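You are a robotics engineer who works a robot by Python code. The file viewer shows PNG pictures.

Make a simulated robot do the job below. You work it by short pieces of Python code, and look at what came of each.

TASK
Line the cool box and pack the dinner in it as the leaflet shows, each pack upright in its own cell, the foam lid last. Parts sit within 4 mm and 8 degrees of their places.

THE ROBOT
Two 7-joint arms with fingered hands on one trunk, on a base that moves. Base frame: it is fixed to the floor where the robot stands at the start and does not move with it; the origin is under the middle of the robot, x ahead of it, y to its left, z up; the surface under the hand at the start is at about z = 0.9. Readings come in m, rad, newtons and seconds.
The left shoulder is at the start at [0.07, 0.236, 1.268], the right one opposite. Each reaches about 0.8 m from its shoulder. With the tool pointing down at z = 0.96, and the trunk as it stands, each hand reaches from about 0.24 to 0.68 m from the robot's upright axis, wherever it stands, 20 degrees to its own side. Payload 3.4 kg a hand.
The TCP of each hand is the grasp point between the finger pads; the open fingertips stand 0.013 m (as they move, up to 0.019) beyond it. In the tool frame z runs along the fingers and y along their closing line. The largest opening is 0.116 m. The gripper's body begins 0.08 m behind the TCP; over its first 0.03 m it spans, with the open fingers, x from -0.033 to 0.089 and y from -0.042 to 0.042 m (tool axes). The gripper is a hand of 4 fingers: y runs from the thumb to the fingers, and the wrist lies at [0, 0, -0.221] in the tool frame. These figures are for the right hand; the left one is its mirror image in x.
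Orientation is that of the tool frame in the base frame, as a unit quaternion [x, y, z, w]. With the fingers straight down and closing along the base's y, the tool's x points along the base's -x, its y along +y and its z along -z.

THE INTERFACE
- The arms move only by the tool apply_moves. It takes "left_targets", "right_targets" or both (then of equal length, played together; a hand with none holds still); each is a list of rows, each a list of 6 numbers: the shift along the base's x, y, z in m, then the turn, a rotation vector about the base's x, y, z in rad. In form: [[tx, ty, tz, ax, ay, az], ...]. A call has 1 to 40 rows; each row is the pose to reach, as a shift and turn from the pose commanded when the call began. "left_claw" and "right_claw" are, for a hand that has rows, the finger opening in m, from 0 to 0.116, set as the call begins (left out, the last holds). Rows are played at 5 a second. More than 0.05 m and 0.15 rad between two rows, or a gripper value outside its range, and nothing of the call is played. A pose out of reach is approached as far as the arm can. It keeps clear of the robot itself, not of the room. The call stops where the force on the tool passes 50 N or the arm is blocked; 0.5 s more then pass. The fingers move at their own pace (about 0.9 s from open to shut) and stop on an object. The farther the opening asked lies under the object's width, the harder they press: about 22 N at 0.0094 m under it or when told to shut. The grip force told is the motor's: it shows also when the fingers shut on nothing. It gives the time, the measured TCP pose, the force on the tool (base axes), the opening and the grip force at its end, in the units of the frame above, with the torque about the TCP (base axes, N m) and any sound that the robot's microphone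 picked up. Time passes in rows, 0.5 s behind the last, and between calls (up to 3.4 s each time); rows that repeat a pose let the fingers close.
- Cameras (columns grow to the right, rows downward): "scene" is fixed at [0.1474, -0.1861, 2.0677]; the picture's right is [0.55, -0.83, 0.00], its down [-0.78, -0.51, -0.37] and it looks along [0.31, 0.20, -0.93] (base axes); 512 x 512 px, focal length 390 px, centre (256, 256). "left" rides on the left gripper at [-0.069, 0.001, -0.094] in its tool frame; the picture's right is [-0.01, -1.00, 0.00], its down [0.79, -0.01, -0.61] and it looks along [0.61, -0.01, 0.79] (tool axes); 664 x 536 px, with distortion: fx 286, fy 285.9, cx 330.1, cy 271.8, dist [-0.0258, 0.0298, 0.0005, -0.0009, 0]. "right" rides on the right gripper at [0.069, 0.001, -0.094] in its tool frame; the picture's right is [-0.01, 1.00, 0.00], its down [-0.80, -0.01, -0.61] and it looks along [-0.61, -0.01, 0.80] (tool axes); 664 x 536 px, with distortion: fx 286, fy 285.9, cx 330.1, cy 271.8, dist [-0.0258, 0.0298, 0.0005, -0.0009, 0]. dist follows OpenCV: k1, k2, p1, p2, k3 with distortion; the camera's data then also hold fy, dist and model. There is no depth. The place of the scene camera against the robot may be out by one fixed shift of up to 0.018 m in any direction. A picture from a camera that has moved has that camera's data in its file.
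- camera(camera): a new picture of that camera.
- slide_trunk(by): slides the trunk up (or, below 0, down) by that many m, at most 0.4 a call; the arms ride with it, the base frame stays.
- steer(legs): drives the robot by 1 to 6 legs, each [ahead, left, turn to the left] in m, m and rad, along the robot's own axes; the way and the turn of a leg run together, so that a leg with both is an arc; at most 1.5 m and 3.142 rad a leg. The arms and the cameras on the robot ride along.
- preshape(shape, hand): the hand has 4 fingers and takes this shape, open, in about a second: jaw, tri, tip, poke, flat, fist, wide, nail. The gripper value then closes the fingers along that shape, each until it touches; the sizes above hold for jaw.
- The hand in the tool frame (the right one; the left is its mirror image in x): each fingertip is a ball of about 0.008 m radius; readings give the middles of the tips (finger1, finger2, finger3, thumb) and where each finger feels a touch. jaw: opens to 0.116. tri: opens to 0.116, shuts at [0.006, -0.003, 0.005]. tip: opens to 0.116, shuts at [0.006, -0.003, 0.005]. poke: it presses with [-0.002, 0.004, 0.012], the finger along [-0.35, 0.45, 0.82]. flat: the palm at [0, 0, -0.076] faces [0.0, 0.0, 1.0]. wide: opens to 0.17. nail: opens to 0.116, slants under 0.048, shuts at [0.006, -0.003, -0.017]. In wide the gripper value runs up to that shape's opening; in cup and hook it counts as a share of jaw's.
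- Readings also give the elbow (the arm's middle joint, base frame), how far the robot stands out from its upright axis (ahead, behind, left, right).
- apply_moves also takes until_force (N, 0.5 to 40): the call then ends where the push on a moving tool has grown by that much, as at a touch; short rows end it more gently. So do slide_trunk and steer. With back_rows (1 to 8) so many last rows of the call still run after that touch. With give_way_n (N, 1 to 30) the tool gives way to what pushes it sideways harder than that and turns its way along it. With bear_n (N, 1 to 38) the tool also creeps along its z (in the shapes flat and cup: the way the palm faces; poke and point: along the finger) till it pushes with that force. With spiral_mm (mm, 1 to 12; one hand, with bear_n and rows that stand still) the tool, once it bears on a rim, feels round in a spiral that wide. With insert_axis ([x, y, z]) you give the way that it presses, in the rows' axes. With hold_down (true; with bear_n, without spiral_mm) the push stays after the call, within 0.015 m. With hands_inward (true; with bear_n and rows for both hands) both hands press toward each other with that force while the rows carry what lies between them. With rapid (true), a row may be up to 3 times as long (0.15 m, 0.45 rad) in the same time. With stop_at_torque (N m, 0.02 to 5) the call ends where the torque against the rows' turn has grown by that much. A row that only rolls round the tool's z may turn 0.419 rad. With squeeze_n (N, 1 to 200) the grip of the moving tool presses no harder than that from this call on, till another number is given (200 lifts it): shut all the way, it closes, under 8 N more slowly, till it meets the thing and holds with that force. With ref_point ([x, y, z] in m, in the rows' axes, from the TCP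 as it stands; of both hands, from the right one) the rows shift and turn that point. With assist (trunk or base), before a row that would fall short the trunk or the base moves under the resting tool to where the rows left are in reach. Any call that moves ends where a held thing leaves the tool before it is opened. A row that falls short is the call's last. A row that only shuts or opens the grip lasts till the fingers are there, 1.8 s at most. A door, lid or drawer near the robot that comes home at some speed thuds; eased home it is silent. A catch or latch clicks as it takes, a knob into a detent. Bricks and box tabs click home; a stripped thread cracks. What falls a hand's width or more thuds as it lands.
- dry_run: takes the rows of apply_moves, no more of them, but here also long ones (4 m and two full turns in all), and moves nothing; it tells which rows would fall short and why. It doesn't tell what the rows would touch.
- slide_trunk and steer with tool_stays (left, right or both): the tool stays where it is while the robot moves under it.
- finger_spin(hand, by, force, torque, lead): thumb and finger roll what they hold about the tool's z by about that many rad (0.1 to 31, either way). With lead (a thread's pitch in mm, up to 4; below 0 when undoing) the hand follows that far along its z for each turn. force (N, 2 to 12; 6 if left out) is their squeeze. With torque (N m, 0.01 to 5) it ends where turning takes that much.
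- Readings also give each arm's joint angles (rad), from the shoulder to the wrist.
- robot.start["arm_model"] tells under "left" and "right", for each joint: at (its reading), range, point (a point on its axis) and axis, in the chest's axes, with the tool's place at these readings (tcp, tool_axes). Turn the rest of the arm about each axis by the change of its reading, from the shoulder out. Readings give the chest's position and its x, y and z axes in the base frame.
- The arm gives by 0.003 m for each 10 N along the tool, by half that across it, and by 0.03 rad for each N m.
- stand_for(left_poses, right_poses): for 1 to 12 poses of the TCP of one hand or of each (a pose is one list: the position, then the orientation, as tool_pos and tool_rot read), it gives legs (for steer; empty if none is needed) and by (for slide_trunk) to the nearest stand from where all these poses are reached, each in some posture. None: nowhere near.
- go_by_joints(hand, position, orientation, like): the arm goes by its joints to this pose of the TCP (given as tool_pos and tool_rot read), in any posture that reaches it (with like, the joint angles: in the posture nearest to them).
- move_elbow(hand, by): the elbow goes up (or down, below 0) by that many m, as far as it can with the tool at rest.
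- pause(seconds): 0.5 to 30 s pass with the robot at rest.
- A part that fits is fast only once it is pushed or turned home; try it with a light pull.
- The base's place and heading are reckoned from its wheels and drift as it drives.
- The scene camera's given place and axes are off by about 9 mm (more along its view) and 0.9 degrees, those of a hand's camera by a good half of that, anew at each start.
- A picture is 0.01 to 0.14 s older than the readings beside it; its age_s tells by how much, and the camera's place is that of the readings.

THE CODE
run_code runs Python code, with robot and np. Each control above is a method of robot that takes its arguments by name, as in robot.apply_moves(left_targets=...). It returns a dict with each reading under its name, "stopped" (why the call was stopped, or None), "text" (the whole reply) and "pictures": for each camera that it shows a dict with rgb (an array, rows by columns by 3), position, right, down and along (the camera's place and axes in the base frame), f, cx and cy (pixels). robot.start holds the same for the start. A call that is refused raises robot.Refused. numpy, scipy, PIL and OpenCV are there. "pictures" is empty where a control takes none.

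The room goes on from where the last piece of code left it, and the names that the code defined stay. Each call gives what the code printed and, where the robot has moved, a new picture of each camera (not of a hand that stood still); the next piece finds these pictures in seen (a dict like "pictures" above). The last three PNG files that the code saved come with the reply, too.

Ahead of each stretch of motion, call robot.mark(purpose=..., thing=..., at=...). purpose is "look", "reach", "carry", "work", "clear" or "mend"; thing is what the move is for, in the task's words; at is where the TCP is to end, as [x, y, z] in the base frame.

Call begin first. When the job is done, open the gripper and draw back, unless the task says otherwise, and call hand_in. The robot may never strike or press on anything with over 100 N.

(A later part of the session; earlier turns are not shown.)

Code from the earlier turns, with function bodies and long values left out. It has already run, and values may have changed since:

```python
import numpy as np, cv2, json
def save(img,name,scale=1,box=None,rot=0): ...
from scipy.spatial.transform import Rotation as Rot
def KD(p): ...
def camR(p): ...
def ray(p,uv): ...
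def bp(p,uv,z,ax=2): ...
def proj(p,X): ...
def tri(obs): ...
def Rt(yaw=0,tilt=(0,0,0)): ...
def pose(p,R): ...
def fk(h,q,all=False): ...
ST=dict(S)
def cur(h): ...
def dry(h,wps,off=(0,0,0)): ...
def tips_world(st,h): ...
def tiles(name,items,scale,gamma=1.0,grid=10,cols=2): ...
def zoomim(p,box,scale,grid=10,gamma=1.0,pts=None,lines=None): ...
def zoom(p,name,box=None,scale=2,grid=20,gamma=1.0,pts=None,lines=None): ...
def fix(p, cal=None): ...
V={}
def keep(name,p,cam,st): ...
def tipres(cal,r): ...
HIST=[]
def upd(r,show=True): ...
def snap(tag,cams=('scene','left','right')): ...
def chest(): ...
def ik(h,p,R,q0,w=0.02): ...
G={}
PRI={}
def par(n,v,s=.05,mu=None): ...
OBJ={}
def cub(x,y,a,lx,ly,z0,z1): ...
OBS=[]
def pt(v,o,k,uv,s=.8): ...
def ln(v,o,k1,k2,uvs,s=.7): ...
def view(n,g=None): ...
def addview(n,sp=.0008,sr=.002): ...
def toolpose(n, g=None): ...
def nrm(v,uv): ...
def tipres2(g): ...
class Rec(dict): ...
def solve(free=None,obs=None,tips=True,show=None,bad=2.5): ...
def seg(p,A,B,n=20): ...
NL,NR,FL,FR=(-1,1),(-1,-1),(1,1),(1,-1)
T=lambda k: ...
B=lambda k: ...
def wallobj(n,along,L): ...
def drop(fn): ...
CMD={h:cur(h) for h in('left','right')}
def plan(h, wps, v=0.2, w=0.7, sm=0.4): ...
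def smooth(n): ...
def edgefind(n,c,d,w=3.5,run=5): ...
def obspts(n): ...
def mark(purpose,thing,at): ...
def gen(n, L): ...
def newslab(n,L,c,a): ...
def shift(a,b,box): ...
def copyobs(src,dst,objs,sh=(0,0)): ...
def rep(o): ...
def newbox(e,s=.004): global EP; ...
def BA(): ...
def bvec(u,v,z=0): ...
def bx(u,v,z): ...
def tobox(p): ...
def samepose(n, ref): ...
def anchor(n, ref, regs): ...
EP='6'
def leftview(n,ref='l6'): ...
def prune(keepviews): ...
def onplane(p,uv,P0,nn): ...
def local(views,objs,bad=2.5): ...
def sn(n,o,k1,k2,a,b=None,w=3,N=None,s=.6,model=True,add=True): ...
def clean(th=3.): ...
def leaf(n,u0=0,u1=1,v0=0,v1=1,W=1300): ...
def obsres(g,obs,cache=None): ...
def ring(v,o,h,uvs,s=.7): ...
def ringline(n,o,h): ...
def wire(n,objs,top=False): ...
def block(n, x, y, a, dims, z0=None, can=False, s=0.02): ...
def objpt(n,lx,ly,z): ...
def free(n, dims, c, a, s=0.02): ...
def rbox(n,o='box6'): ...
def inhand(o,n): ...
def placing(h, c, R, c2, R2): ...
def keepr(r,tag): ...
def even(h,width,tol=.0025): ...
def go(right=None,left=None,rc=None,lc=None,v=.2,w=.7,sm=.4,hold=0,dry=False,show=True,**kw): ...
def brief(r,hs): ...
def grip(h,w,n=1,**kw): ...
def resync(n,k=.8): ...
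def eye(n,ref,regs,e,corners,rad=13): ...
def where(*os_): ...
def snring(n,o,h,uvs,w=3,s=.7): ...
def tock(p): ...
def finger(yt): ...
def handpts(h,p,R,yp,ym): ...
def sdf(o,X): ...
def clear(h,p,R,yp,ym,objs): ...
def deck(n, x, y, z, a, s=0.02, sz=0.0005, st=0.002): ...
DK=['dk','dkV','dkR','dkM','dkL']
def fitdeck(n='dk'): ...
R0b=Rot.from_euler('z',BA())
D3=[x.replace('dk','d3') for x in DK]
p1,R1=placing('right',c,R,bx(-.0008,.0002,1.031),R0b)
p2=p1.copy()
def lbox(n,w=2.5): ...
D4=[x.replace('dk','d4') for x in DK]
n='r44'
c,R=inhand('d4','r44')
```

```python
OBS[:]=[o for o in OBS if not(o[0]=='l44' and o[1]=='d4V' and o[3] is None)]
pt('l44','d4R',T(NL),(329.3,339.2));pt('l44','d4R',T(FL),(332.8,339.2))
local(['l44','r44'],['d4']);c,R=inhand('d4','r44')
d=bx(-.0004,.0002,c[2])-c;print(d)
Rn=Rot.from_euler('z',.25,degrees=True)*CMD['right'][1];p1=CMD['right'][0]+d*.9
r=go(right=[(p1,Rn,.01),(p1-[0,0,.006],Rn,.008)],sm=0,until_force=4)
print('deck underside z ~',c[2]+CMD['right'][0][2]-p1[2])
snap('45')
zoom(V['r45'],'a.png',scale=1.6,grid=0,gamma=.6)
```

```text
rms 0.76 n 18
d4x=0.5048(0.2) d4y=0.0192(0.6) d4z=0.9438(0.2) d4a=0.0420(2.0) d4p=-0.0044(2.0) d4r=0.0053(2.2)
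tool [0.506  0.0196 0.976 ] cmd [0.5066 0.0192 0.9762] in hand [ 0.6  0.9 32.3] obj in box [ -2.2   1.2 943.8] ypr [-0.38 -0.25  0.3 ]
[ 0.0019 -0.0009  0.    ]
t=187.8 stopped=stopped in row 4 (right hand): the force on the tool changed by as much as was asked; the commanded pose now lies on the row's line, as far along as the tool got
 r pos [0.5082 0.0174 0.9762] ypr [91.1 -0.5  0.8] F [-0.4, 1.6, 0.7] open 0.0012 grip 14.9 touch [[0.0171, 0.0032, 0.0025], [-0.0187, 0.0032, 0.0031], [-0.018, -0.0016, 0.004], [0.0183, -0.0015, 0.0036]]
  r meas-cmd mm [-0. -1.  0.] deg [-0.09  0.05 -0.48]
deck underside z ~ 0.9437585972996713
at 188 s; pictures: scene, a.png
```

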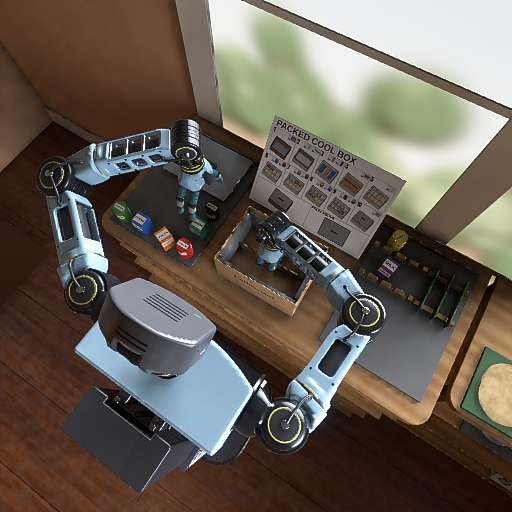

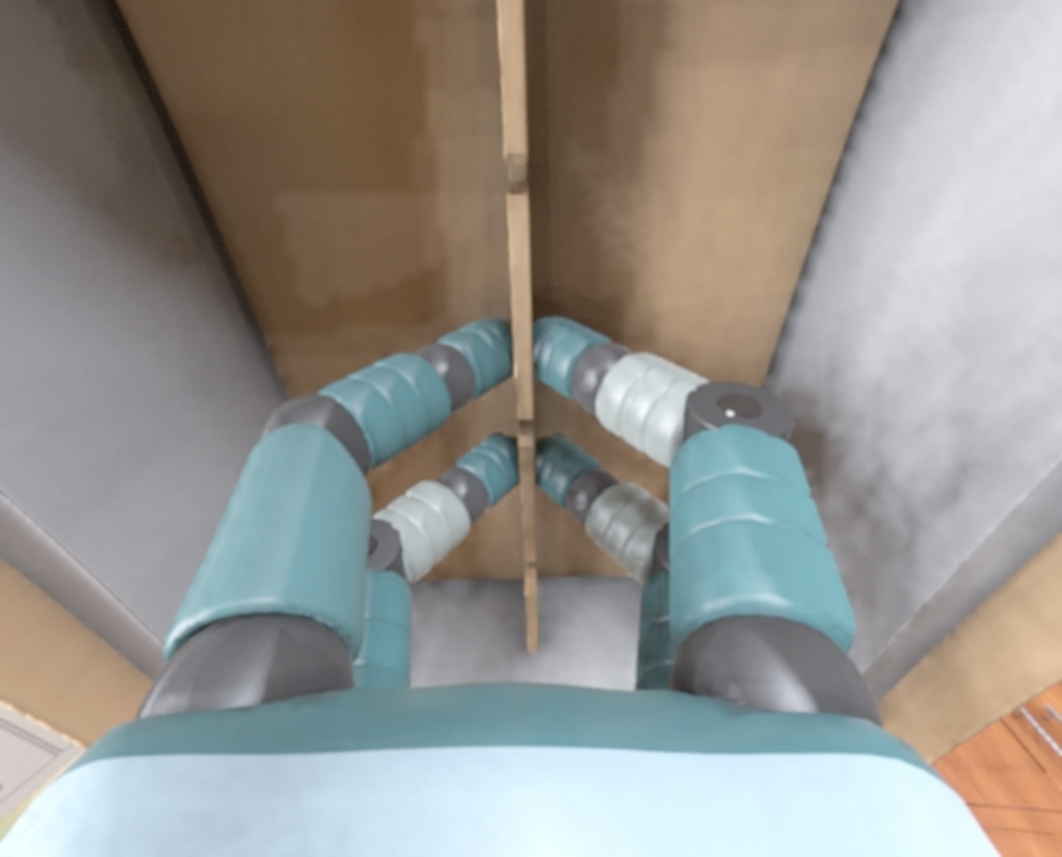

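```python
tiles('a.png',[(V['r3'],(20,20,300,170)),(V['r4'],(0,10,280,200))],5,grid=10,gamma=.7,cols=1)
tiles('b.png',[(V['r11'],(30,70,250,280)),(V['r8'],(20,190,180,370))],4.5,grid=10,gamma=.55,cols=2)
tiles('c.png',[(V['r14'],(0,225,150,345)),(V['r15'],(0,280,150,420)),(V['s43'],(405,255,485,335))],6,grid=10,gamma=.55,cols=2)
```

```text
at 188 s; pictures: a.png, b.png, c.png
```

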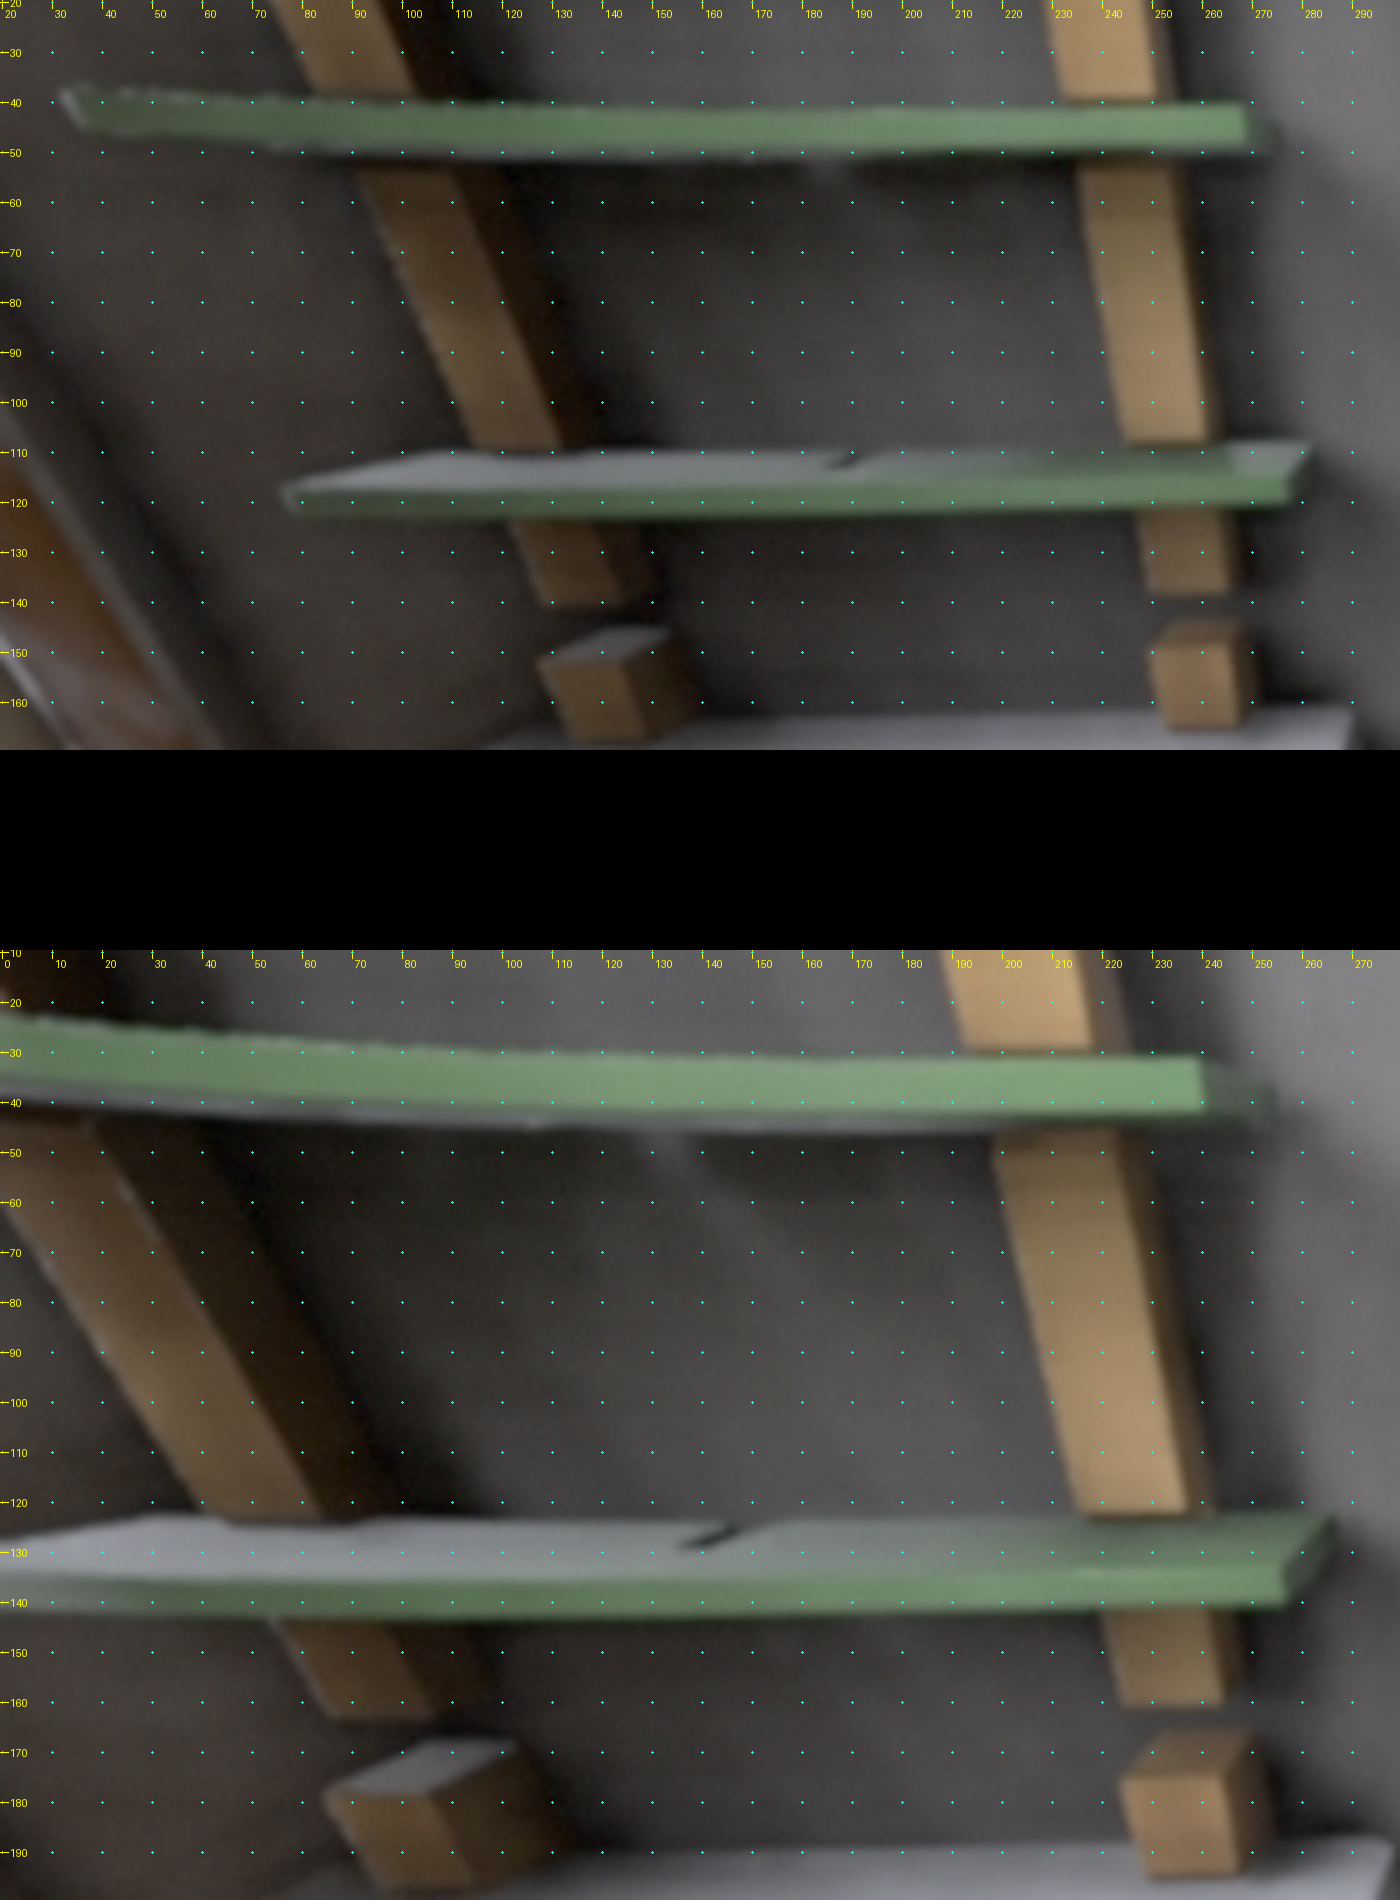

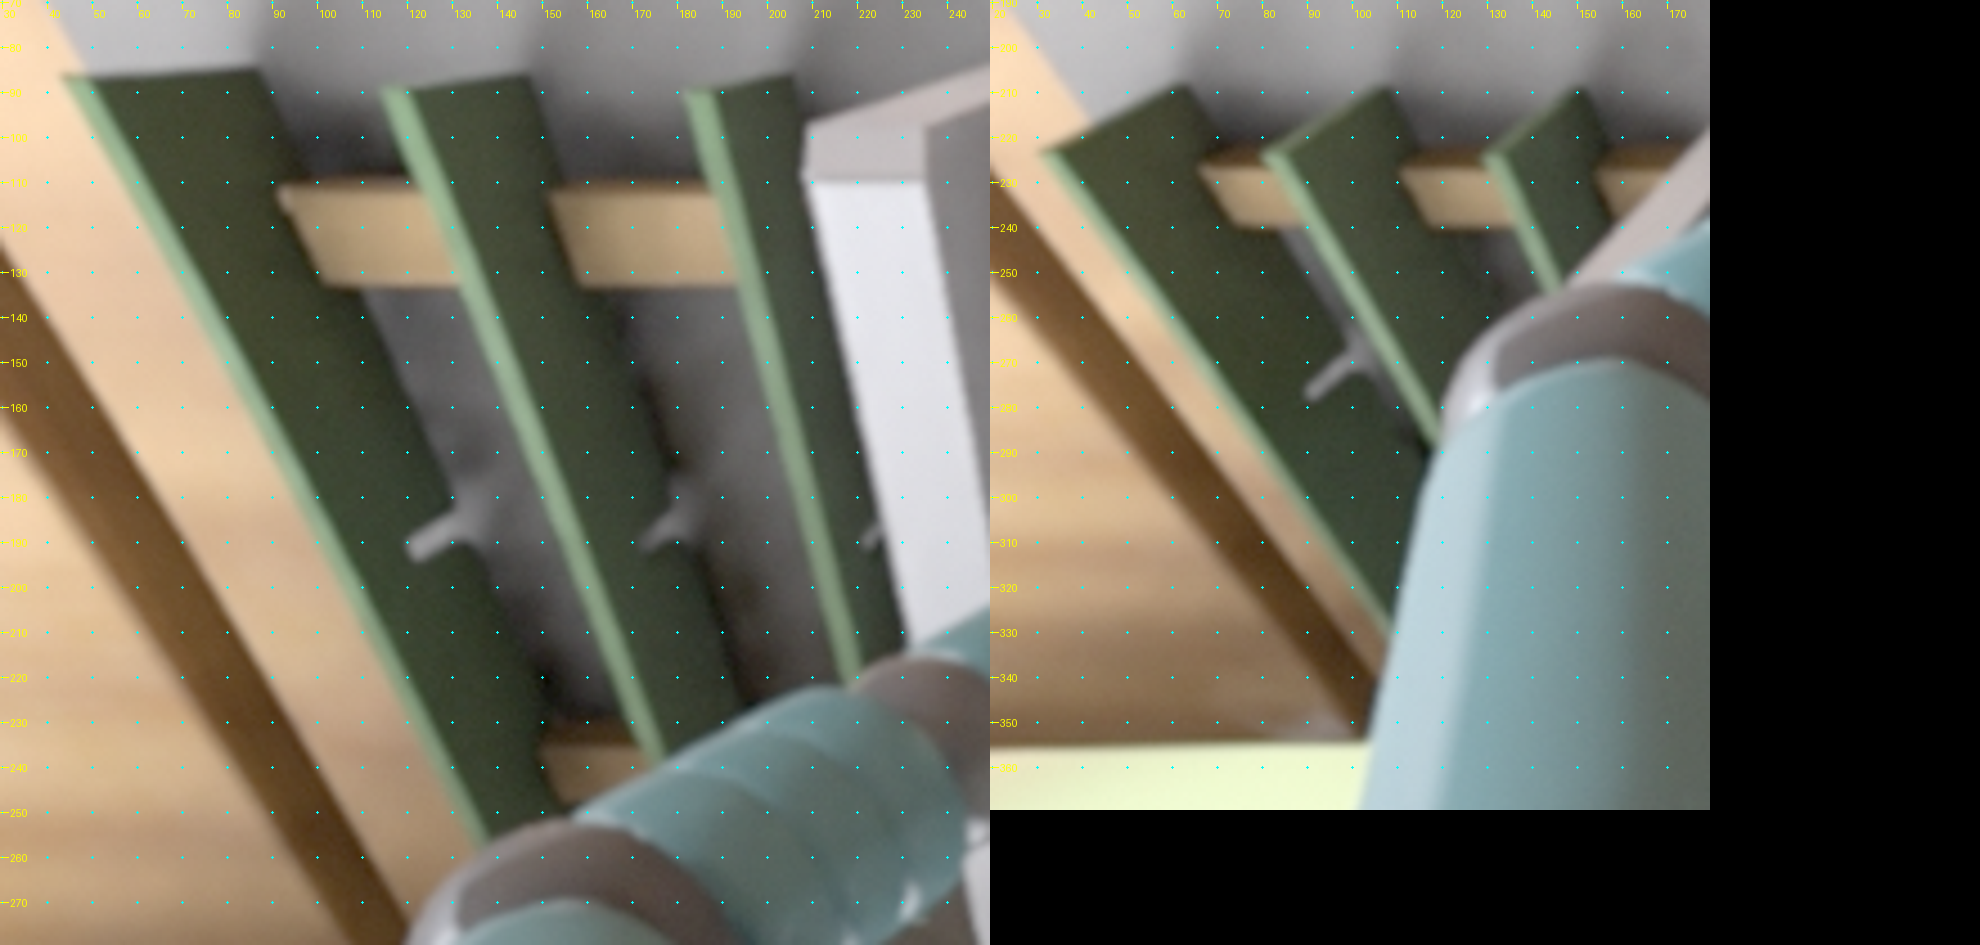

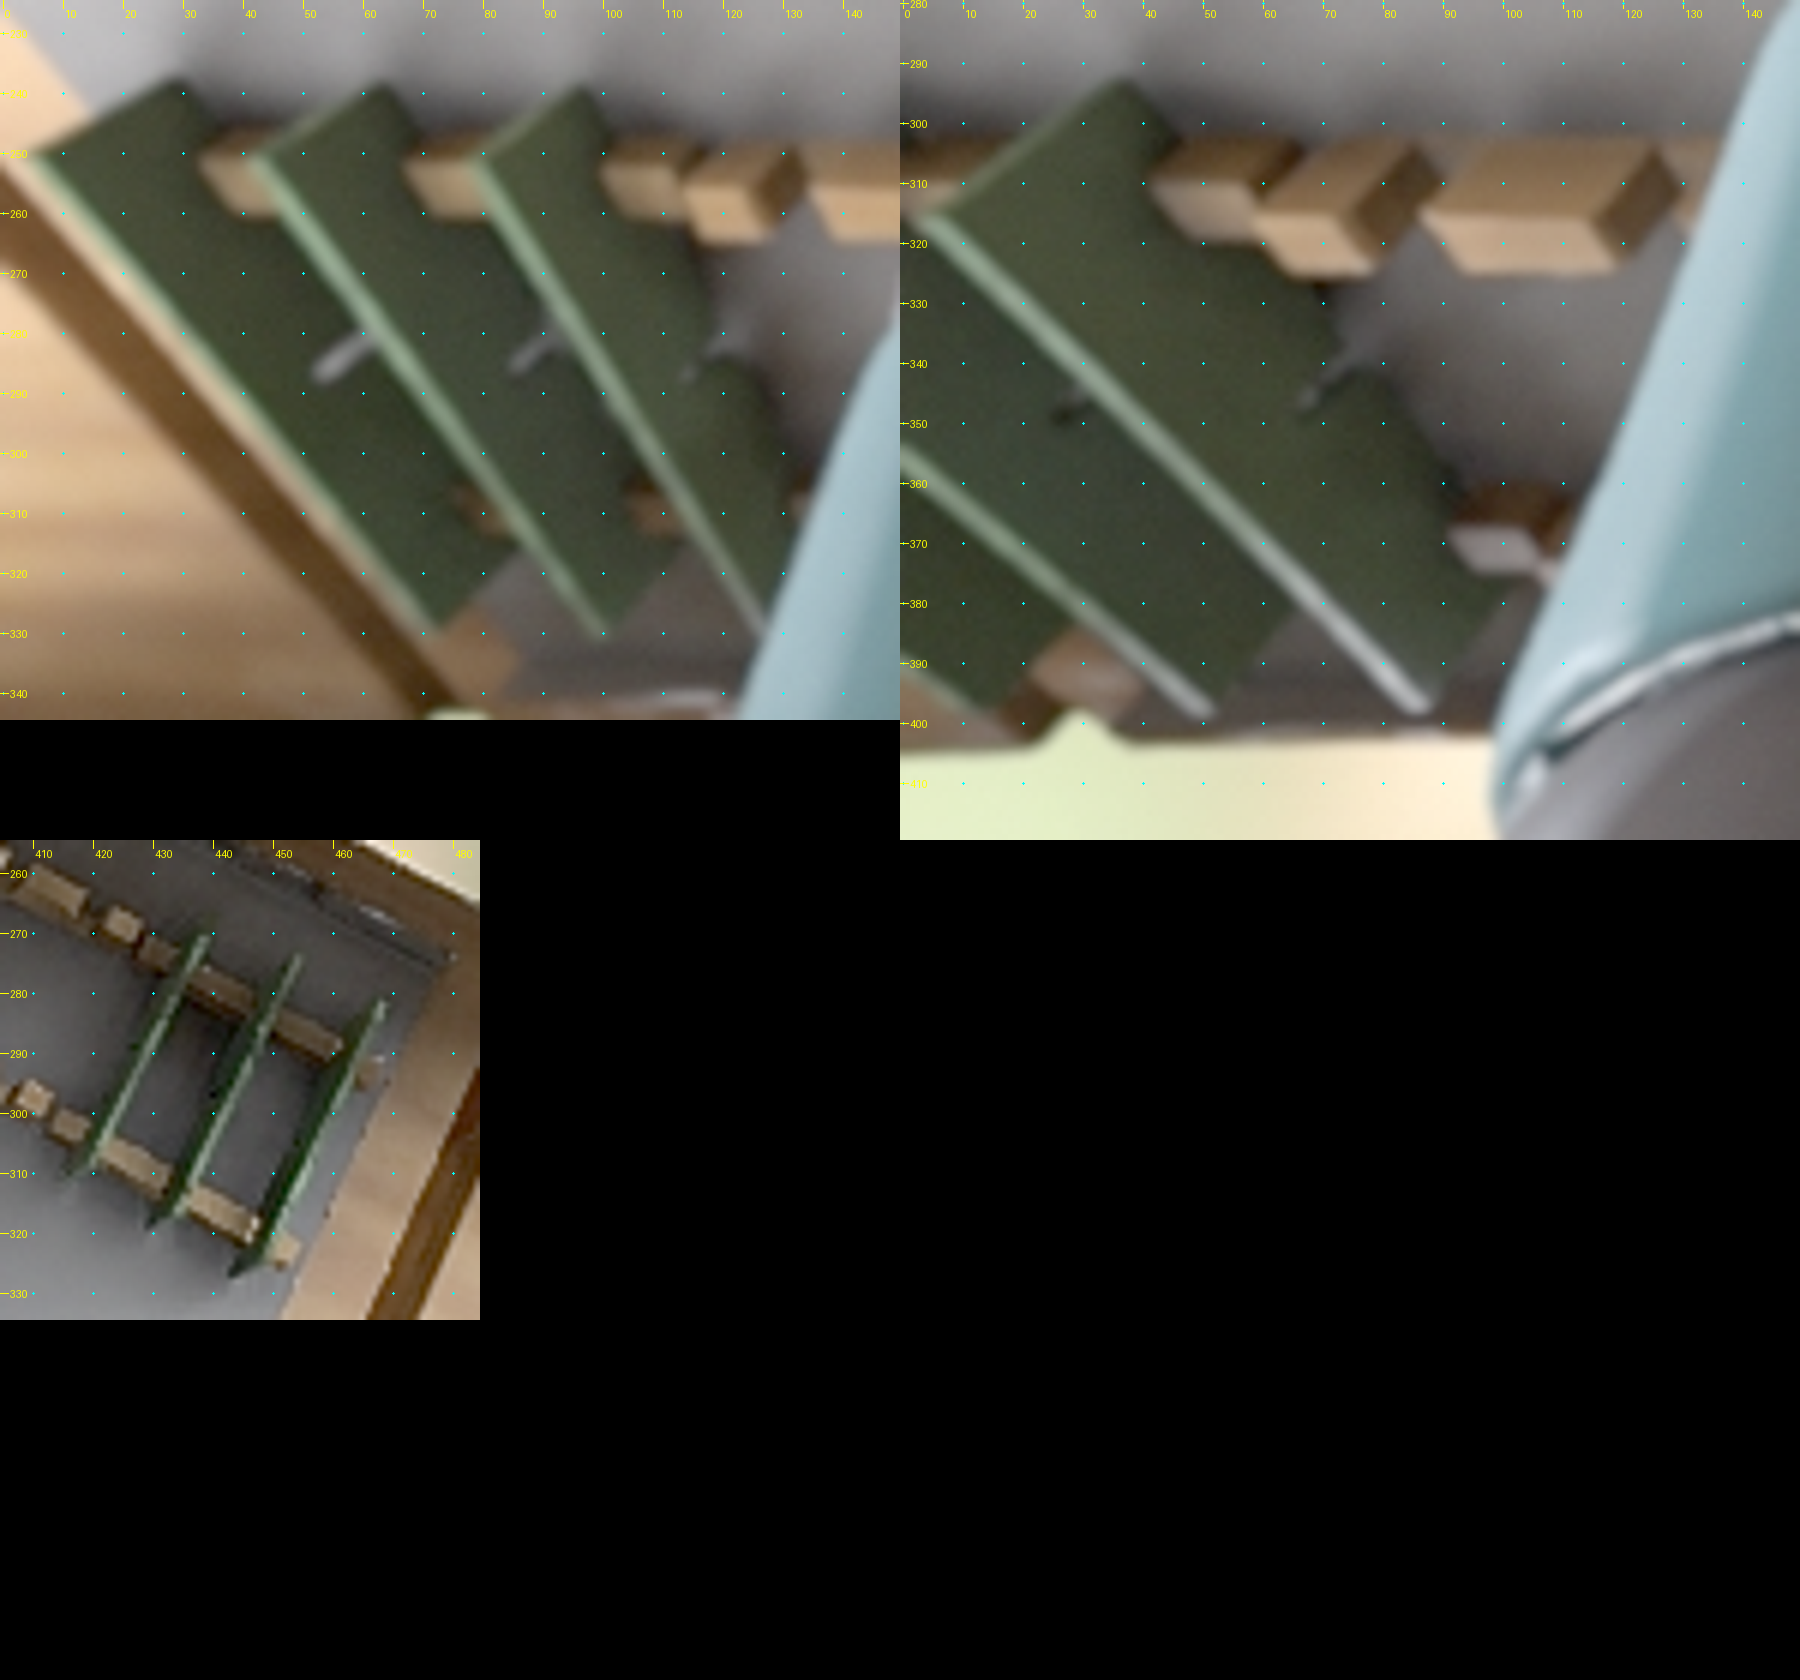

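```python
for k,v,s in(('xL',.158,.01),('xT',.004,.001),('xH',.05,.02)): par(k,v,s)
XD=('xL','xT','xH')
for i,y in((1,-.425),(2,-.47),(3,-.515)):
    free(f'g{i}',XD,(.72,y,.935),.02);PRI[f'g{i}p']=(0,.003)
O={'r11':{3:[(T(NR),43.3,85.5),(T(NL),49.5,86),(B(NL),87,84.3)],2:[(T(NR),114.3,88.8),(T(NL),120.5,89),(B(NL),147,86)],1:[(T(NR),181.5,89.5),(T(NL),187.8,89.3),(B(NL),205.5,86)]},
'r8':{3:[(T(NR),30.3,223),(T(NL),34,223),(B(NL),63.5,208.5)],2:[(T(NR),80,223.5),(T(NL),84.5,223),(B(NL),108,209.3)],1:[(T(NR),128.7,223.7),(T(NL),133,223.7),(B(NL),151.5,209.3)]},
'r14':{3:[(T(NL),6,250.5),(T(FL),72.5,329.5),(B(NL),29.5,237.5)],2:[(T(NL),43.8,251),(T(FL),101,330.5),(B(NL),64,238.3)],1:[(T(NL),80,251.3),(B(NL),97,239)]},
'r15':{1:[(T(NL),7,315),(T(FL),88.5,398),(B(NL),38,292.5)],2:[(T(FL),52.5,398.7)]},
'r3':{2:[(T(NR),268,40.3),(T(NL),269,48.5),(T(FR),31.5,37),(T(FL),35,45)],1:[(T(NR),276.5,114),(T(NL),277.3,120),(T(FR),75.5,117),(T(FL),78.5,122.5),(B(NR),281.5,107.5),(B(FR),104,109.5)]},
'r4':{2:[(T(NR),239,30.7),(T(NL),240.5,42)],1:[(T(NR),255.5,132),(T(NL),256.7,140.5),(B(NR),266,122),(B(FR),29,122.5)]}}
for n in O:
    for i in O[n]:
        for k,u,v in O[n][i]: pt(n,f'g{i}',k,(u,v))
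ln('r11','g3',T(NL),T(FL),[(85,150),(116,210),(138,255)]);ln('r11','g2',T(NL),T(FL),[(143,140),(164,200),(177,235)]);ln('r11','g1',T(NL),T(FL),[(201,140),(216,200)])
vs=set(O)
solve(free=lambda k:k[:-1] in('g1','g2','g3','dk') or k in XD or any(k.startswith(v+'_') for v in vs),obs=[o for o in OBS if o[0] in vs],tips=False)
for n,uv in(('r11',(120.5,191.7)),('r8',(90,277)),('r14',(52.3,287))):
    print(n,bp(view(n),uv,G['g3y']+.001,1))
tiles('b.png',[(V['r11'],(30,70,250,280),None,wire('r11',['g1','g2','g3'])),(V['r14'],(0,190,180,370),None,wire('r14',['g1','g2','g3']))],4,grid=0,gamma=.55,cols=2)
```

```text
rms 0.75 n 63
  bad ('r14', 'box6', (-1, 1, 1), (-1, -1, 1)) [2.  0.7]
dkx=0.4935(0.2) dky=-0.4306(0.2) dkz=0.9092(0.3) dka=0.0218(1.7) dkp=-0.0006(1.8) dkr=0.0007(1.8) xL=0.1576(0.5) xT=0.0042(0.2) xH=0.0340(0.5) g1x=0.7119(0.3) g1y=-0.4275(0.2) g1z=0.9289(0.4) g1a=0.0176(2.1) g1p=-0.0004(2.4) g1r=-0.0039(8.8) g2x=0.7128(0.3) g2y=-0.4722(0.4) g2z=0.9291(0.5) g2a=0.0192(2.3) g2p=-0.0013(2.6) g2r=0.0026(17.5) g3x=0.7132(0.5) g3y=-0.5165(1.1) g3z=0.9298(1.2) g3a=0.0138(5.7) g3p=0.0001(2.9) g3r=0.0027(19.8)
r11 [ 0.712  -0.5155  0.9304]
r8 [ 0.7118 -0.5155  0.9293]
r14 [ 0.7121 -0.5155  0.9299]
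at 188 s; pictures: b.png
```

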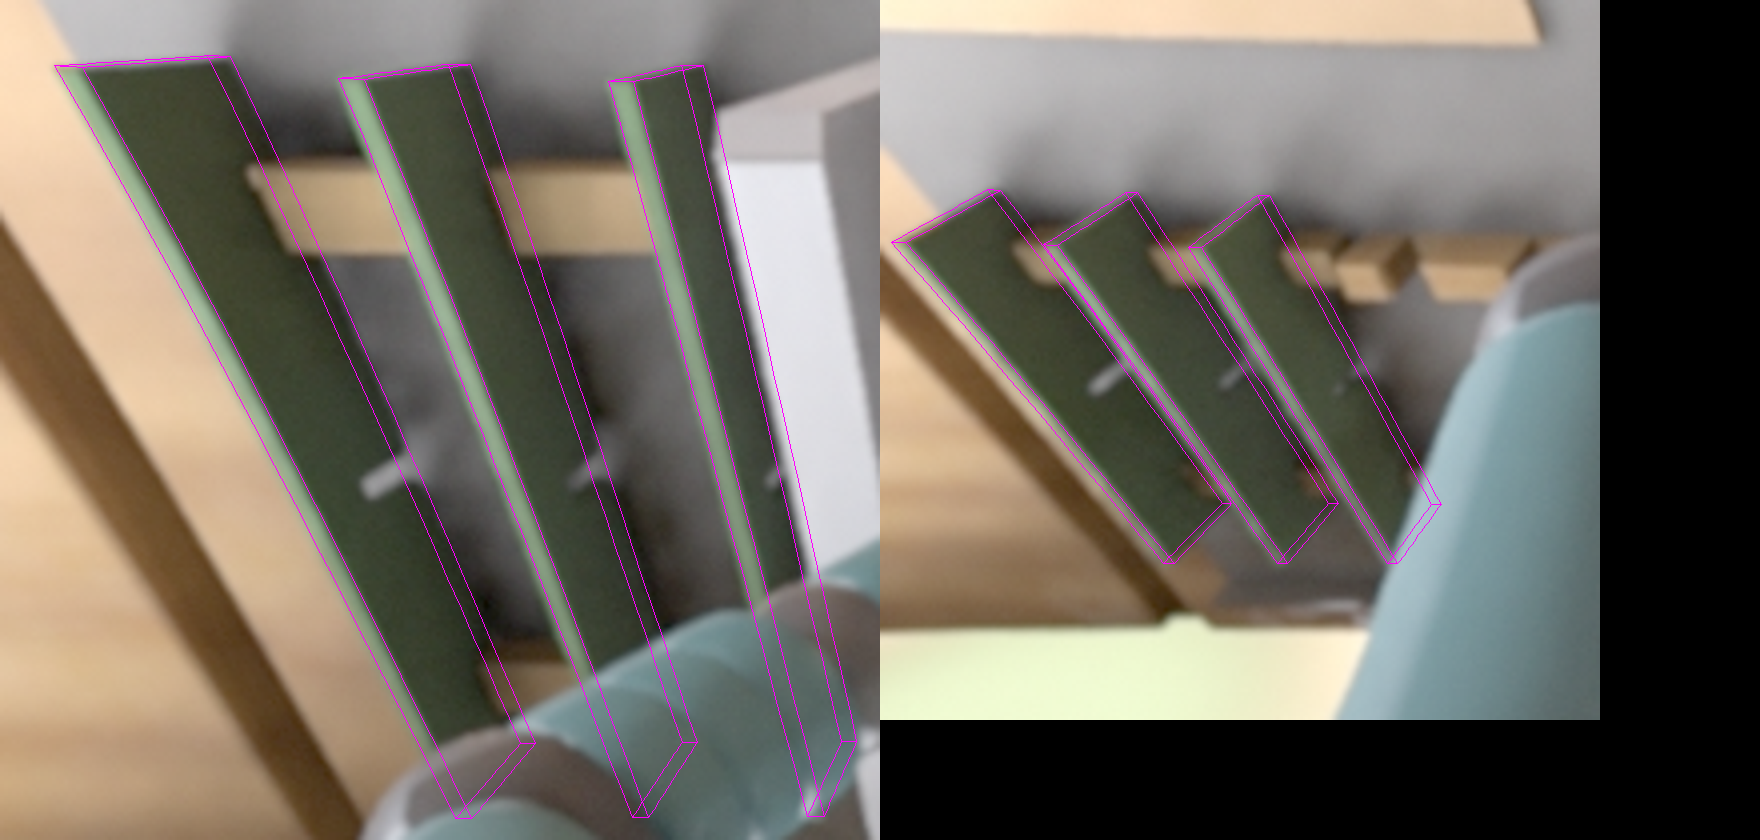

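```python
print('rail',tri([(view('r11'),(101.5,132.7)),(view('r8'),(74,239.7)),(view('r14'),(38.5,260))]))
print('rail',tri([(view('r11'),(152.5,112)),(view('r8'),(111,227.3)),(view('r14'),(67,253))]))
print('rail r3/r4',tri([(view('r3'),(249.5,138.5)),(view('r4'),(224.5,161))]),bp(view('r3'),(265,138.3),.921),bp(view('r3'),(249.5,138.5),.921))
def boxpart(name,u0,u1,v0,v1,z0,z1):
    def F(g):
        c=bx((u0+u1)/2,(v0+v1)/2,0);return cub(c[0],c[1],BA(),u1-u0,v1-v0,z0,z1)
    OBJ[name]=F
boxpart('wF',.0825,.097,-.131,.131,.904,1.025);boxpart('wN',-.097,-.0840,-.131,.131,.904,1.025)
boxpart('wL',-.097,.097,.1185,.131,.904,1.025);boxpart('wR',-.097,.097,-.131,-.1185,.904,1.025)
boxpart('cF',.0968,.0998,-.134,.134,.9,1.036);boxpart('cN',-.0998,-.0968,-.134,.134,.9,1.036)
boxpart('cL',-.0998,.0998,.1313,.1343,.9,1.036);boxpart('cR',-.0998,.0998,-.1343,-.1313,.9,1.036)
boxpart('ld',-.002,.002,-.116,.116,.946,.982)
WALLS=['wF','wN','wL','wR','cF','cN','cL','cR']
q=np.array(ST['right_joint angles'])
for i in(1,2,3):
  for tilt in(8,12,15,18,21):
    R=Rot.from_euler('z',G[f'g{i}a'])*Rt(180,(0,-np.radians(tilt),0));p=objpt(f'g{i}',-.035,0,.946-.007-.019*np.sin(np.radians(tilt))+.005)
    w=p-R.apply([0,0,.221]);s=ik('right',p,R,q)
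    print(i,tilt,np.round(p,3),'dist',round(np.linalg.norm(w-[.133,-.234,1.272]),3),'ik err',round(s[1]*1000,1),np.round(s[0],2))
```

```text
rail (array([ 0.6657, -0.5136,  0.9238]), [array([0.3, 0.1]), array([-0.2,  0.2]), array([-0.1, -0.1])])
rail (array([ 0.6497, -0.4666,  0.9255]), [array([ 0.2, -0.1]), array([0.5, 1. ]), array([-0.5, -0.6])])
rail r3/r4 (array([ 0.6644, -0.4074,  0.9197]), [array([0., 0.]), array([-0., -0.])]) [ 0.65   -0.4078  0.921 ] [ 0.6641 -0.4077  0.921 ]
1 8 [ 0.677 -0.428  0.941] dist 0.56 ik err 0.0 [ 1.36  0.72 -1.59  0.7  -1.54  1.21 -1.61]
1 12 [ 0.677 -0.428  0.94 ] dist 0.547 ik err 0.0 [ 1.36  0.82 -1.61  0.86 -1.56  1.12 -1.54]
1 15 [ 0.677 -0.428  0.939] dist 0.538 ik err 0.0 [ 1.36  0.87 -1.63  0.95 -1.57  1.05 -1.5 ]
1 18 [ 0.677 -0.428  0.938] dist 0.529 ik err 0.0 [ 1.36  0.92 -1.64  1.03 -1.59  0.98 -1.46]
1 21 [ 0.677 -0.428  0.937] dist 0.52 ik err 0.0 [ 1.36  0.96 -1.67  1.1  -1.61  0.91 -1.42]
2 8 [ 0.678 -0.473  0.941] dist 0.578 ik err 0.0 [ 1.35  0.57 -1.53  0.27 -1.5   1.24 -1.9 ]
2 12 [ 0.678 -0.473  0.94 ] dist 0.565 ik err 0.0 [ 1.33  0.76 -1.55  0.62 -1.52  1.14 -1.75]
2 15 [ 0.678 -0.473  0.939] dist 0.556 ik err 0.0 [ 1.32  0.84 -1.56  0.75 -1.53  1.07 -1.69]
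2 18 [ 0.678 -0.473  0.938] dist 0.548 ik err 0.0 [ 1.31  0.9  -1.56  0.85 -1.54  1.   -1.65]
2 21 [ 0.678 -0.473  0.937] dist 0.539 ik err 0.0 [ 1.3   0.95 -1.58  0.94 -1.55  0.93 -1.61]
3 8 [ 0.678 -0.517  0.941] dist 0.598 ik err 9.4 [ 1.35  0.6  -1.6   0.2  -1.4   1.19 -2.  ]
3 12 [ 0.678 -0.517  0.94 ] dist 0.586 ik err 3.6 [ 1.33  0.61 -1.51  0.2  -1.44  1.16 -2.03]
3 15 [ 0.678 -0.517  0.939] dist 0.577 ik err 0.0 [ 1.31  0.69 -1.47  0.34 -1.47  1.12 -1.98]
3 18 [ 0.678 -0.517  0.938] dist 0.569 ik err 0.0 [ 1.28  0.82 -1.48  0.57 -1.48  1.04 -1.88]
3 21 [ 0.678 -0.517  0.937] dist 0.561 ik err 0.0 [ 1.26  0.9  -1.48  0.7  -1.48  0.97 -1.83]
at 188 s; pictures: none, as the robot has not moved
```

```python
OBJ['rail']=lambda g:cub(.657,-.47,.018,.016,.16,.9,.924)
def gpose(c,a,du,tilt,ztop,depth=.006):
    # right hand, camera on the far side, fingers leaning forward by tilt; the higher tip lies 'depth' under the top
    t=np.radians(tilt);Rz=Rot.from_euler('z',a);R=Rz*Rt(180,(0,-t,0))
    tipmid=np.array([c[0],c[1],0])+Rz.apply([du,0,0])+[0,0,ztop-depth-.019*np.sin(t)]
    return tipmid-R.apply([0,0,.004]),R
for i,opts in((1,((-.033,8),(0,17))),(2,((-.033,12),(0,21))),(3,((-.033,19),(0,27),(0,29)))):
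  for du,tilt in opts:
    p,R=gpose((G[f'g{i}x'],G[f'g{i}y']),G[f'g{i}a'],du,tilt,.946)
    w=p-R.apply([0,0,.221])
    print(i,du,tilt,np.round(p,4),'dist',round(np.linalg.norm(w-[.133,-.234,1.272]),3),clear('right',p,R,.016,.016,['rail']+[f'g{j}' for j in(1,2,3) if j>i]))
    p,R=gpose(bx(0,.0577,0),BA(),du,tilt,.982)
    print('      box',np.round(p,4),clear('right',p,R,.018,.018,['wN','wL','cN','cL','ld']))
```

```text
1 -0.033 8 [ 0.6784 -0.4281  0.9413] dist 0.561 {'rail': 2.0, 'g2': 6.1, 'g3': 40.9}
      box [0.4708 0.0741 0.9773] {'wN': 14.7, 'wL': 7.1, 'cN': 25.8, 'cL': 19.9, 'ld': 4.2}
1 0 17 [ 0.7108 -0.4275  0.9383] dist 0.562 {'rail': 21.7, 'g2': 2.2, 'g3': 37.9}
      box [0.5031 0.0757 0.9743] {'wN': 32.8, 'wL': 7.1, 'cN': 40.6, 'cL': 19.9, 'ld': 5.4}
2 -0.033 12 [ 0.6789 -0.4728  0.94  ] dist 0.566 {'rail': -0.6, 'g3': 3.4}
      box [0.4705 0.0741 0.976 ] {'wN': 10.2, 'wL': 7.1, 'cN': 18.8, 'cL': 19.9, 'ld': 4.3}
2 0 21 [ 0.7113 -0.4722  0.9369] dist 0.568 {'rail': 20.5, 'g3': -0.6}
      box [0.5028 0.0757 0.9729] {'wN': 25.8, 'wL': 7.1, 'cN': 34.7, 'cL': 19.9, 'ld': 4.1}
3 -0.033 19 [ 0.6789 -0.5169  0.9376] dist 0.567 {'rail': -5.0}
      box [0.47   0.0741 0.9736] {'wN': 1.6, 'wL': 7.1, 'cN': 6.3, 'cL': 19.9, 'ld': 4.9}
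3 0 27 [ 0.7114 -0.5165  0.9349] dist 0.573 {'rail': 17.6}
      box [0.5025 0.0757 0.9709] {'wN': 15.8, 'wL': 7.1, 'cN': 27.2, 'cL': 19.9, 'ld': 2.0}
3 0 29 [ 0.7112 -0.5165  0.9343] dist 0.569 {'rail': 16.8}
      box [0.5023 0.0757 0.9703] {'wN': 12.8, 'wL': 7.1, 'cN': 25.0, 'cL': 19.9, 'ld': 1.3}
at 188 s; pictures: none, as the robot has not moved
```

```python
def go(right=None,left=None,rc=None,lc=None,v=.2,w=.7,sm=.4,hold=0,dry=False,show=True,wait=0,delay=None,**kw):
    rows={h:plan(h,x,v,w,sm) for h,x in(('right',right),('left',left)) if x is not None}
    for h in rows: rows[h]=[[0.]*6]*(wait+(delay or {}).get(h,0))+rows[h]
    n=max(len(r) for r in rows.values())+hold
    for h in rows: rows[h]+= [rows[h][-1]]*(n-len(rows[h]));kw[h+'_targets']=rows[h]
    if dry:
        print(n,[l for l in robot.dry_run(**{h+'_targets':rows[h] for h in rows})['text'].split('\n') if 'fingertips' not in l]);return
    if rc is not None: kw['right_claw']=rc
    if lc is not None: kw['left_claw']=lc
    r=upd(robot.apply_moves(**kw),False);brief(r,rows)
    for h in rows:
        L=np.vstack([np.zeros(6),rows[h]]);l=L[-1]
        if r['stopped']:
            D=np.array([np.interp(np.linspace(0,len(L)-1,400),np.arange(len(L)),L[:,k]) for k in range(6)]).T
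            l=D[np.argmin(np.linalg.norm(CMD[h][0]+D[:,:3]-cur(h)[0],axis=1))]
        CMD[h]=(CMD[h][0]+l[:3],Rot.from_rotvec(l[3:])*CMD[h][1])
        print('  %s meas-cmd mm'%h[0],np.round((cur(h)[0]-CMD[h][0])*1000,1),'deg',np.round((cur(h)[1]*CMD[h][1].inv()).as_rotvec(degrees=True),2))
    return r
pg,Rg=gpose((G['g1x'],G['g1y']),G['g1a'],0,17,.946,.0055)
p0,R0=CMD['right']
up=-Rg.apply([0,0,1])
W=[(p0+[0,0,.03],R0,.1),(p0+[0,-.03,.11],Rt(100)),(np.array([.56,-.20,1.09]),Rt(140,(0,-.1,0))),(pg+[-.02,.02,.085],Rg),(pg+[0,0,.035],Rg,.12)]
go(right=W,dry=True)
mark('clear','cardboard deck',p0+[0,0,.1])
grip('right',.014,squeeze_n=200)
if ST['right_opening']>.011:
    mark('reach','first cross divider',pg)
    go(right=W)
snap('46')
addview('r46')
zoom(V['r46'],'a.png',scale=1.6,grid=0,gamma=.7,lines=wire('r46',['g1','g2','g3']))
zoom(V['l46'],'b.png',(210,235,465,420),scale=4.5,grid=10,gamma=.7)
```

```text
20 ['every row is in reach']
t=189.2 stopped=None
 r pos [0.5068 0.016  0.9757] ypr [91.1 -0.5  0.8] F [0.12, -0.04, 0.78] open 0.0129 grip 0.1 touch None
t=194.3 stopped=None
 r pos [ 0.71   -0.4293  0.9729] ypr [-179.3   16.6   -0.1] F [-0.9, -0.3, 0.4] open 0.0127 grip 0.1 touch None
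  r meas-cmd mm [-0.8 -1.8 -0.9] deg [ 0.12  0.45 -0.29]
at 194 s; pictures: scene, right, a.png, b.png
```

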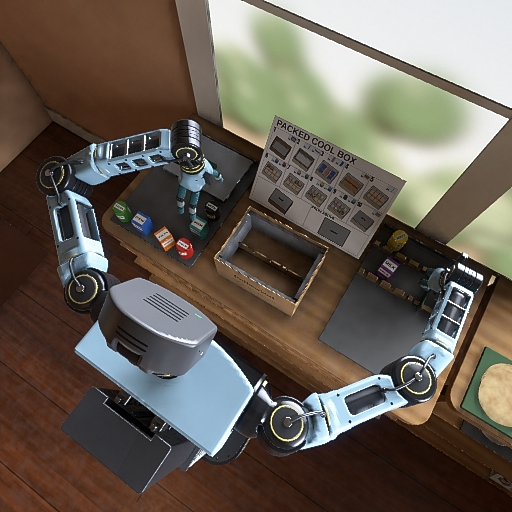

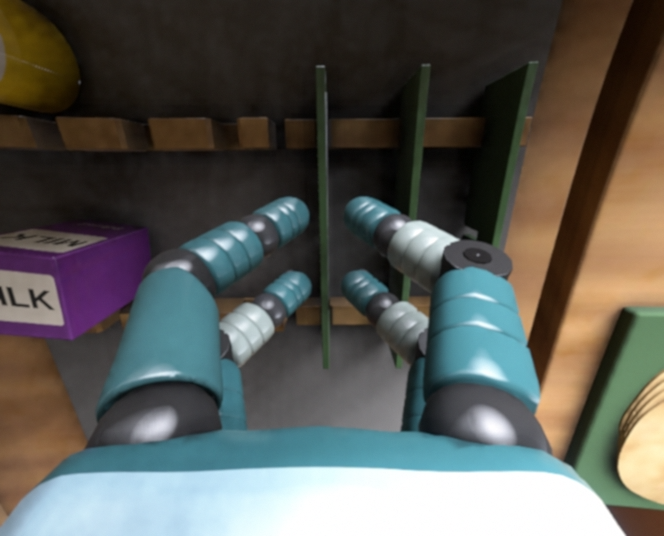

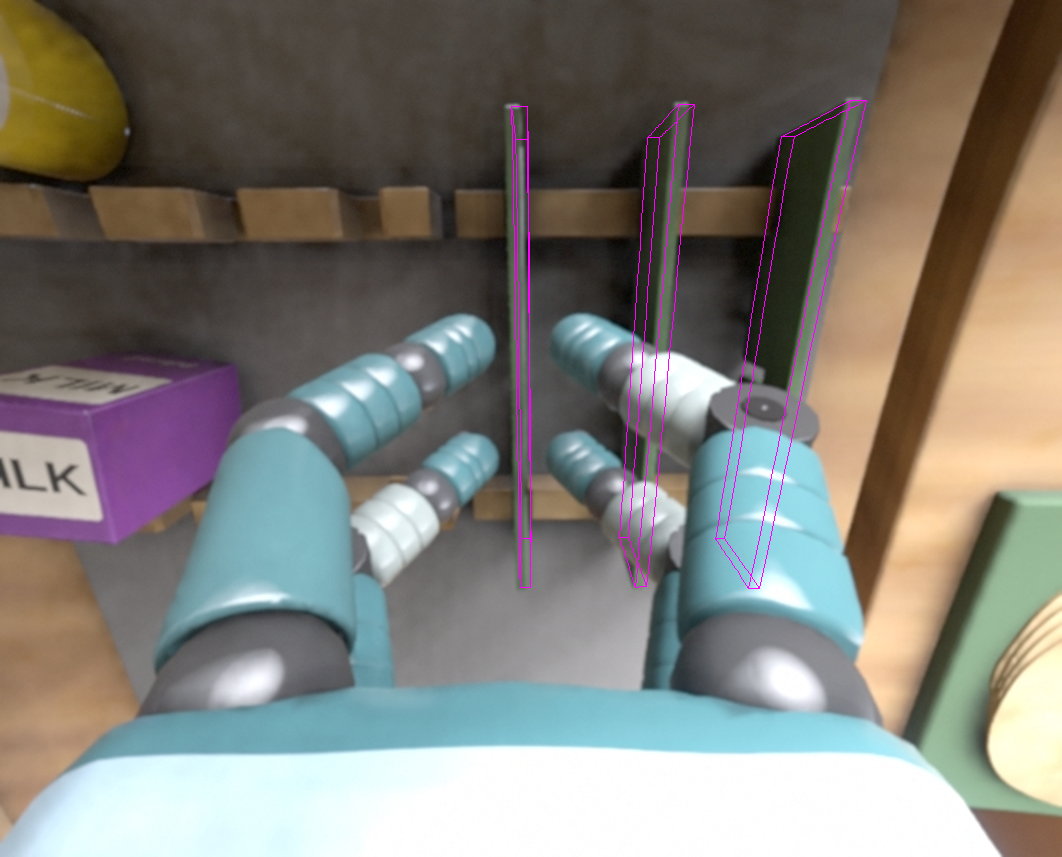

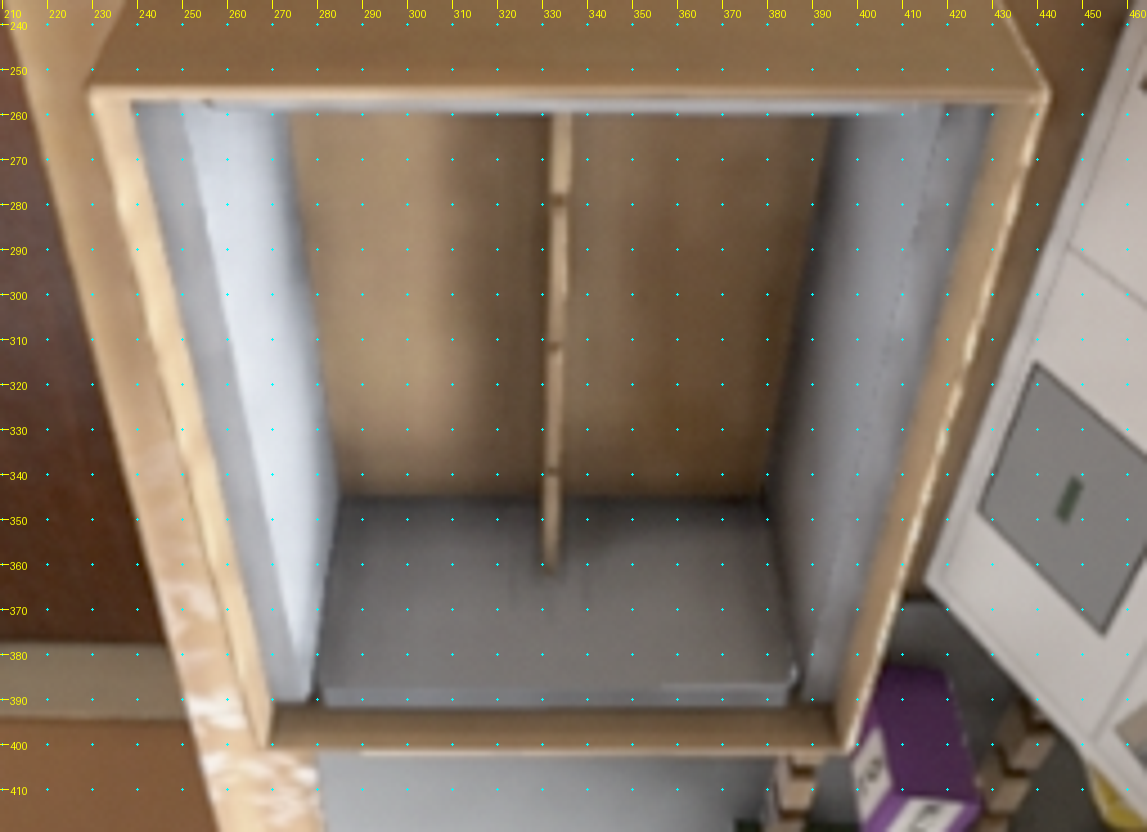

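```python
tiles('a.png',[(V['r46'],(300,50,550,140)),(V['r46'],(290,300,420,390))],5,grid=10,gamma=.6,cols=1)
lbox('l46')
deck('d5',*bx(0,0,.9435),BA(),sz=.001,st=.004);D5=[x.replace('dk','d5') for x in DK]
n='l46'
sn(n,'d5',T(NL),T(NR),(274,270),(284.5,340),w=2,model=False)
sn(n,'d5',T(NR),T(FR),(290,344.7),(320,344.7),w=2,model=False);sn(n,'d5',T(NR),T(FR),(345,344.7),(375,344.7),w=2,model=False)
sn(n,'d5V',T(NL),T(NR),(332.2,265),(330.2,355),w=1.5,model=False,N=5);sn(n,'d5V',T(FL),T(FR),(336.3,265),(333.8,355),w=1.5,model=False,N=5)
pt(n,'d5V',(0,-1,1),(331.7,362));pt(n,'d5R',(0,1,1),(332,338.4));pt(n,'d5M',(0,1,1),(332.7,310.3));pt(n,'d5L',(0,1,1),(333.8,277.4))
local([n],['d5']);where('d5');print(G['d5z'])
zoom(V['l46'],'b.png',(260,250,410,380),scale=7,grid=0,gamma=.7,lines=wire('l46',D5))
```

```text
rms 0.93 n 12
d5x=0.5057(0.4) d5y=0.0203(1.2) d5z=0.9434(0.9) d5a=0.0366(3.8) d5p=0.0012(3.6) d5r=0.0014(3.4)
d5 [-1.3  2.2] yaw -0.69
0.9433755006123883
at 194 s; pictures: a.png, b.png
```

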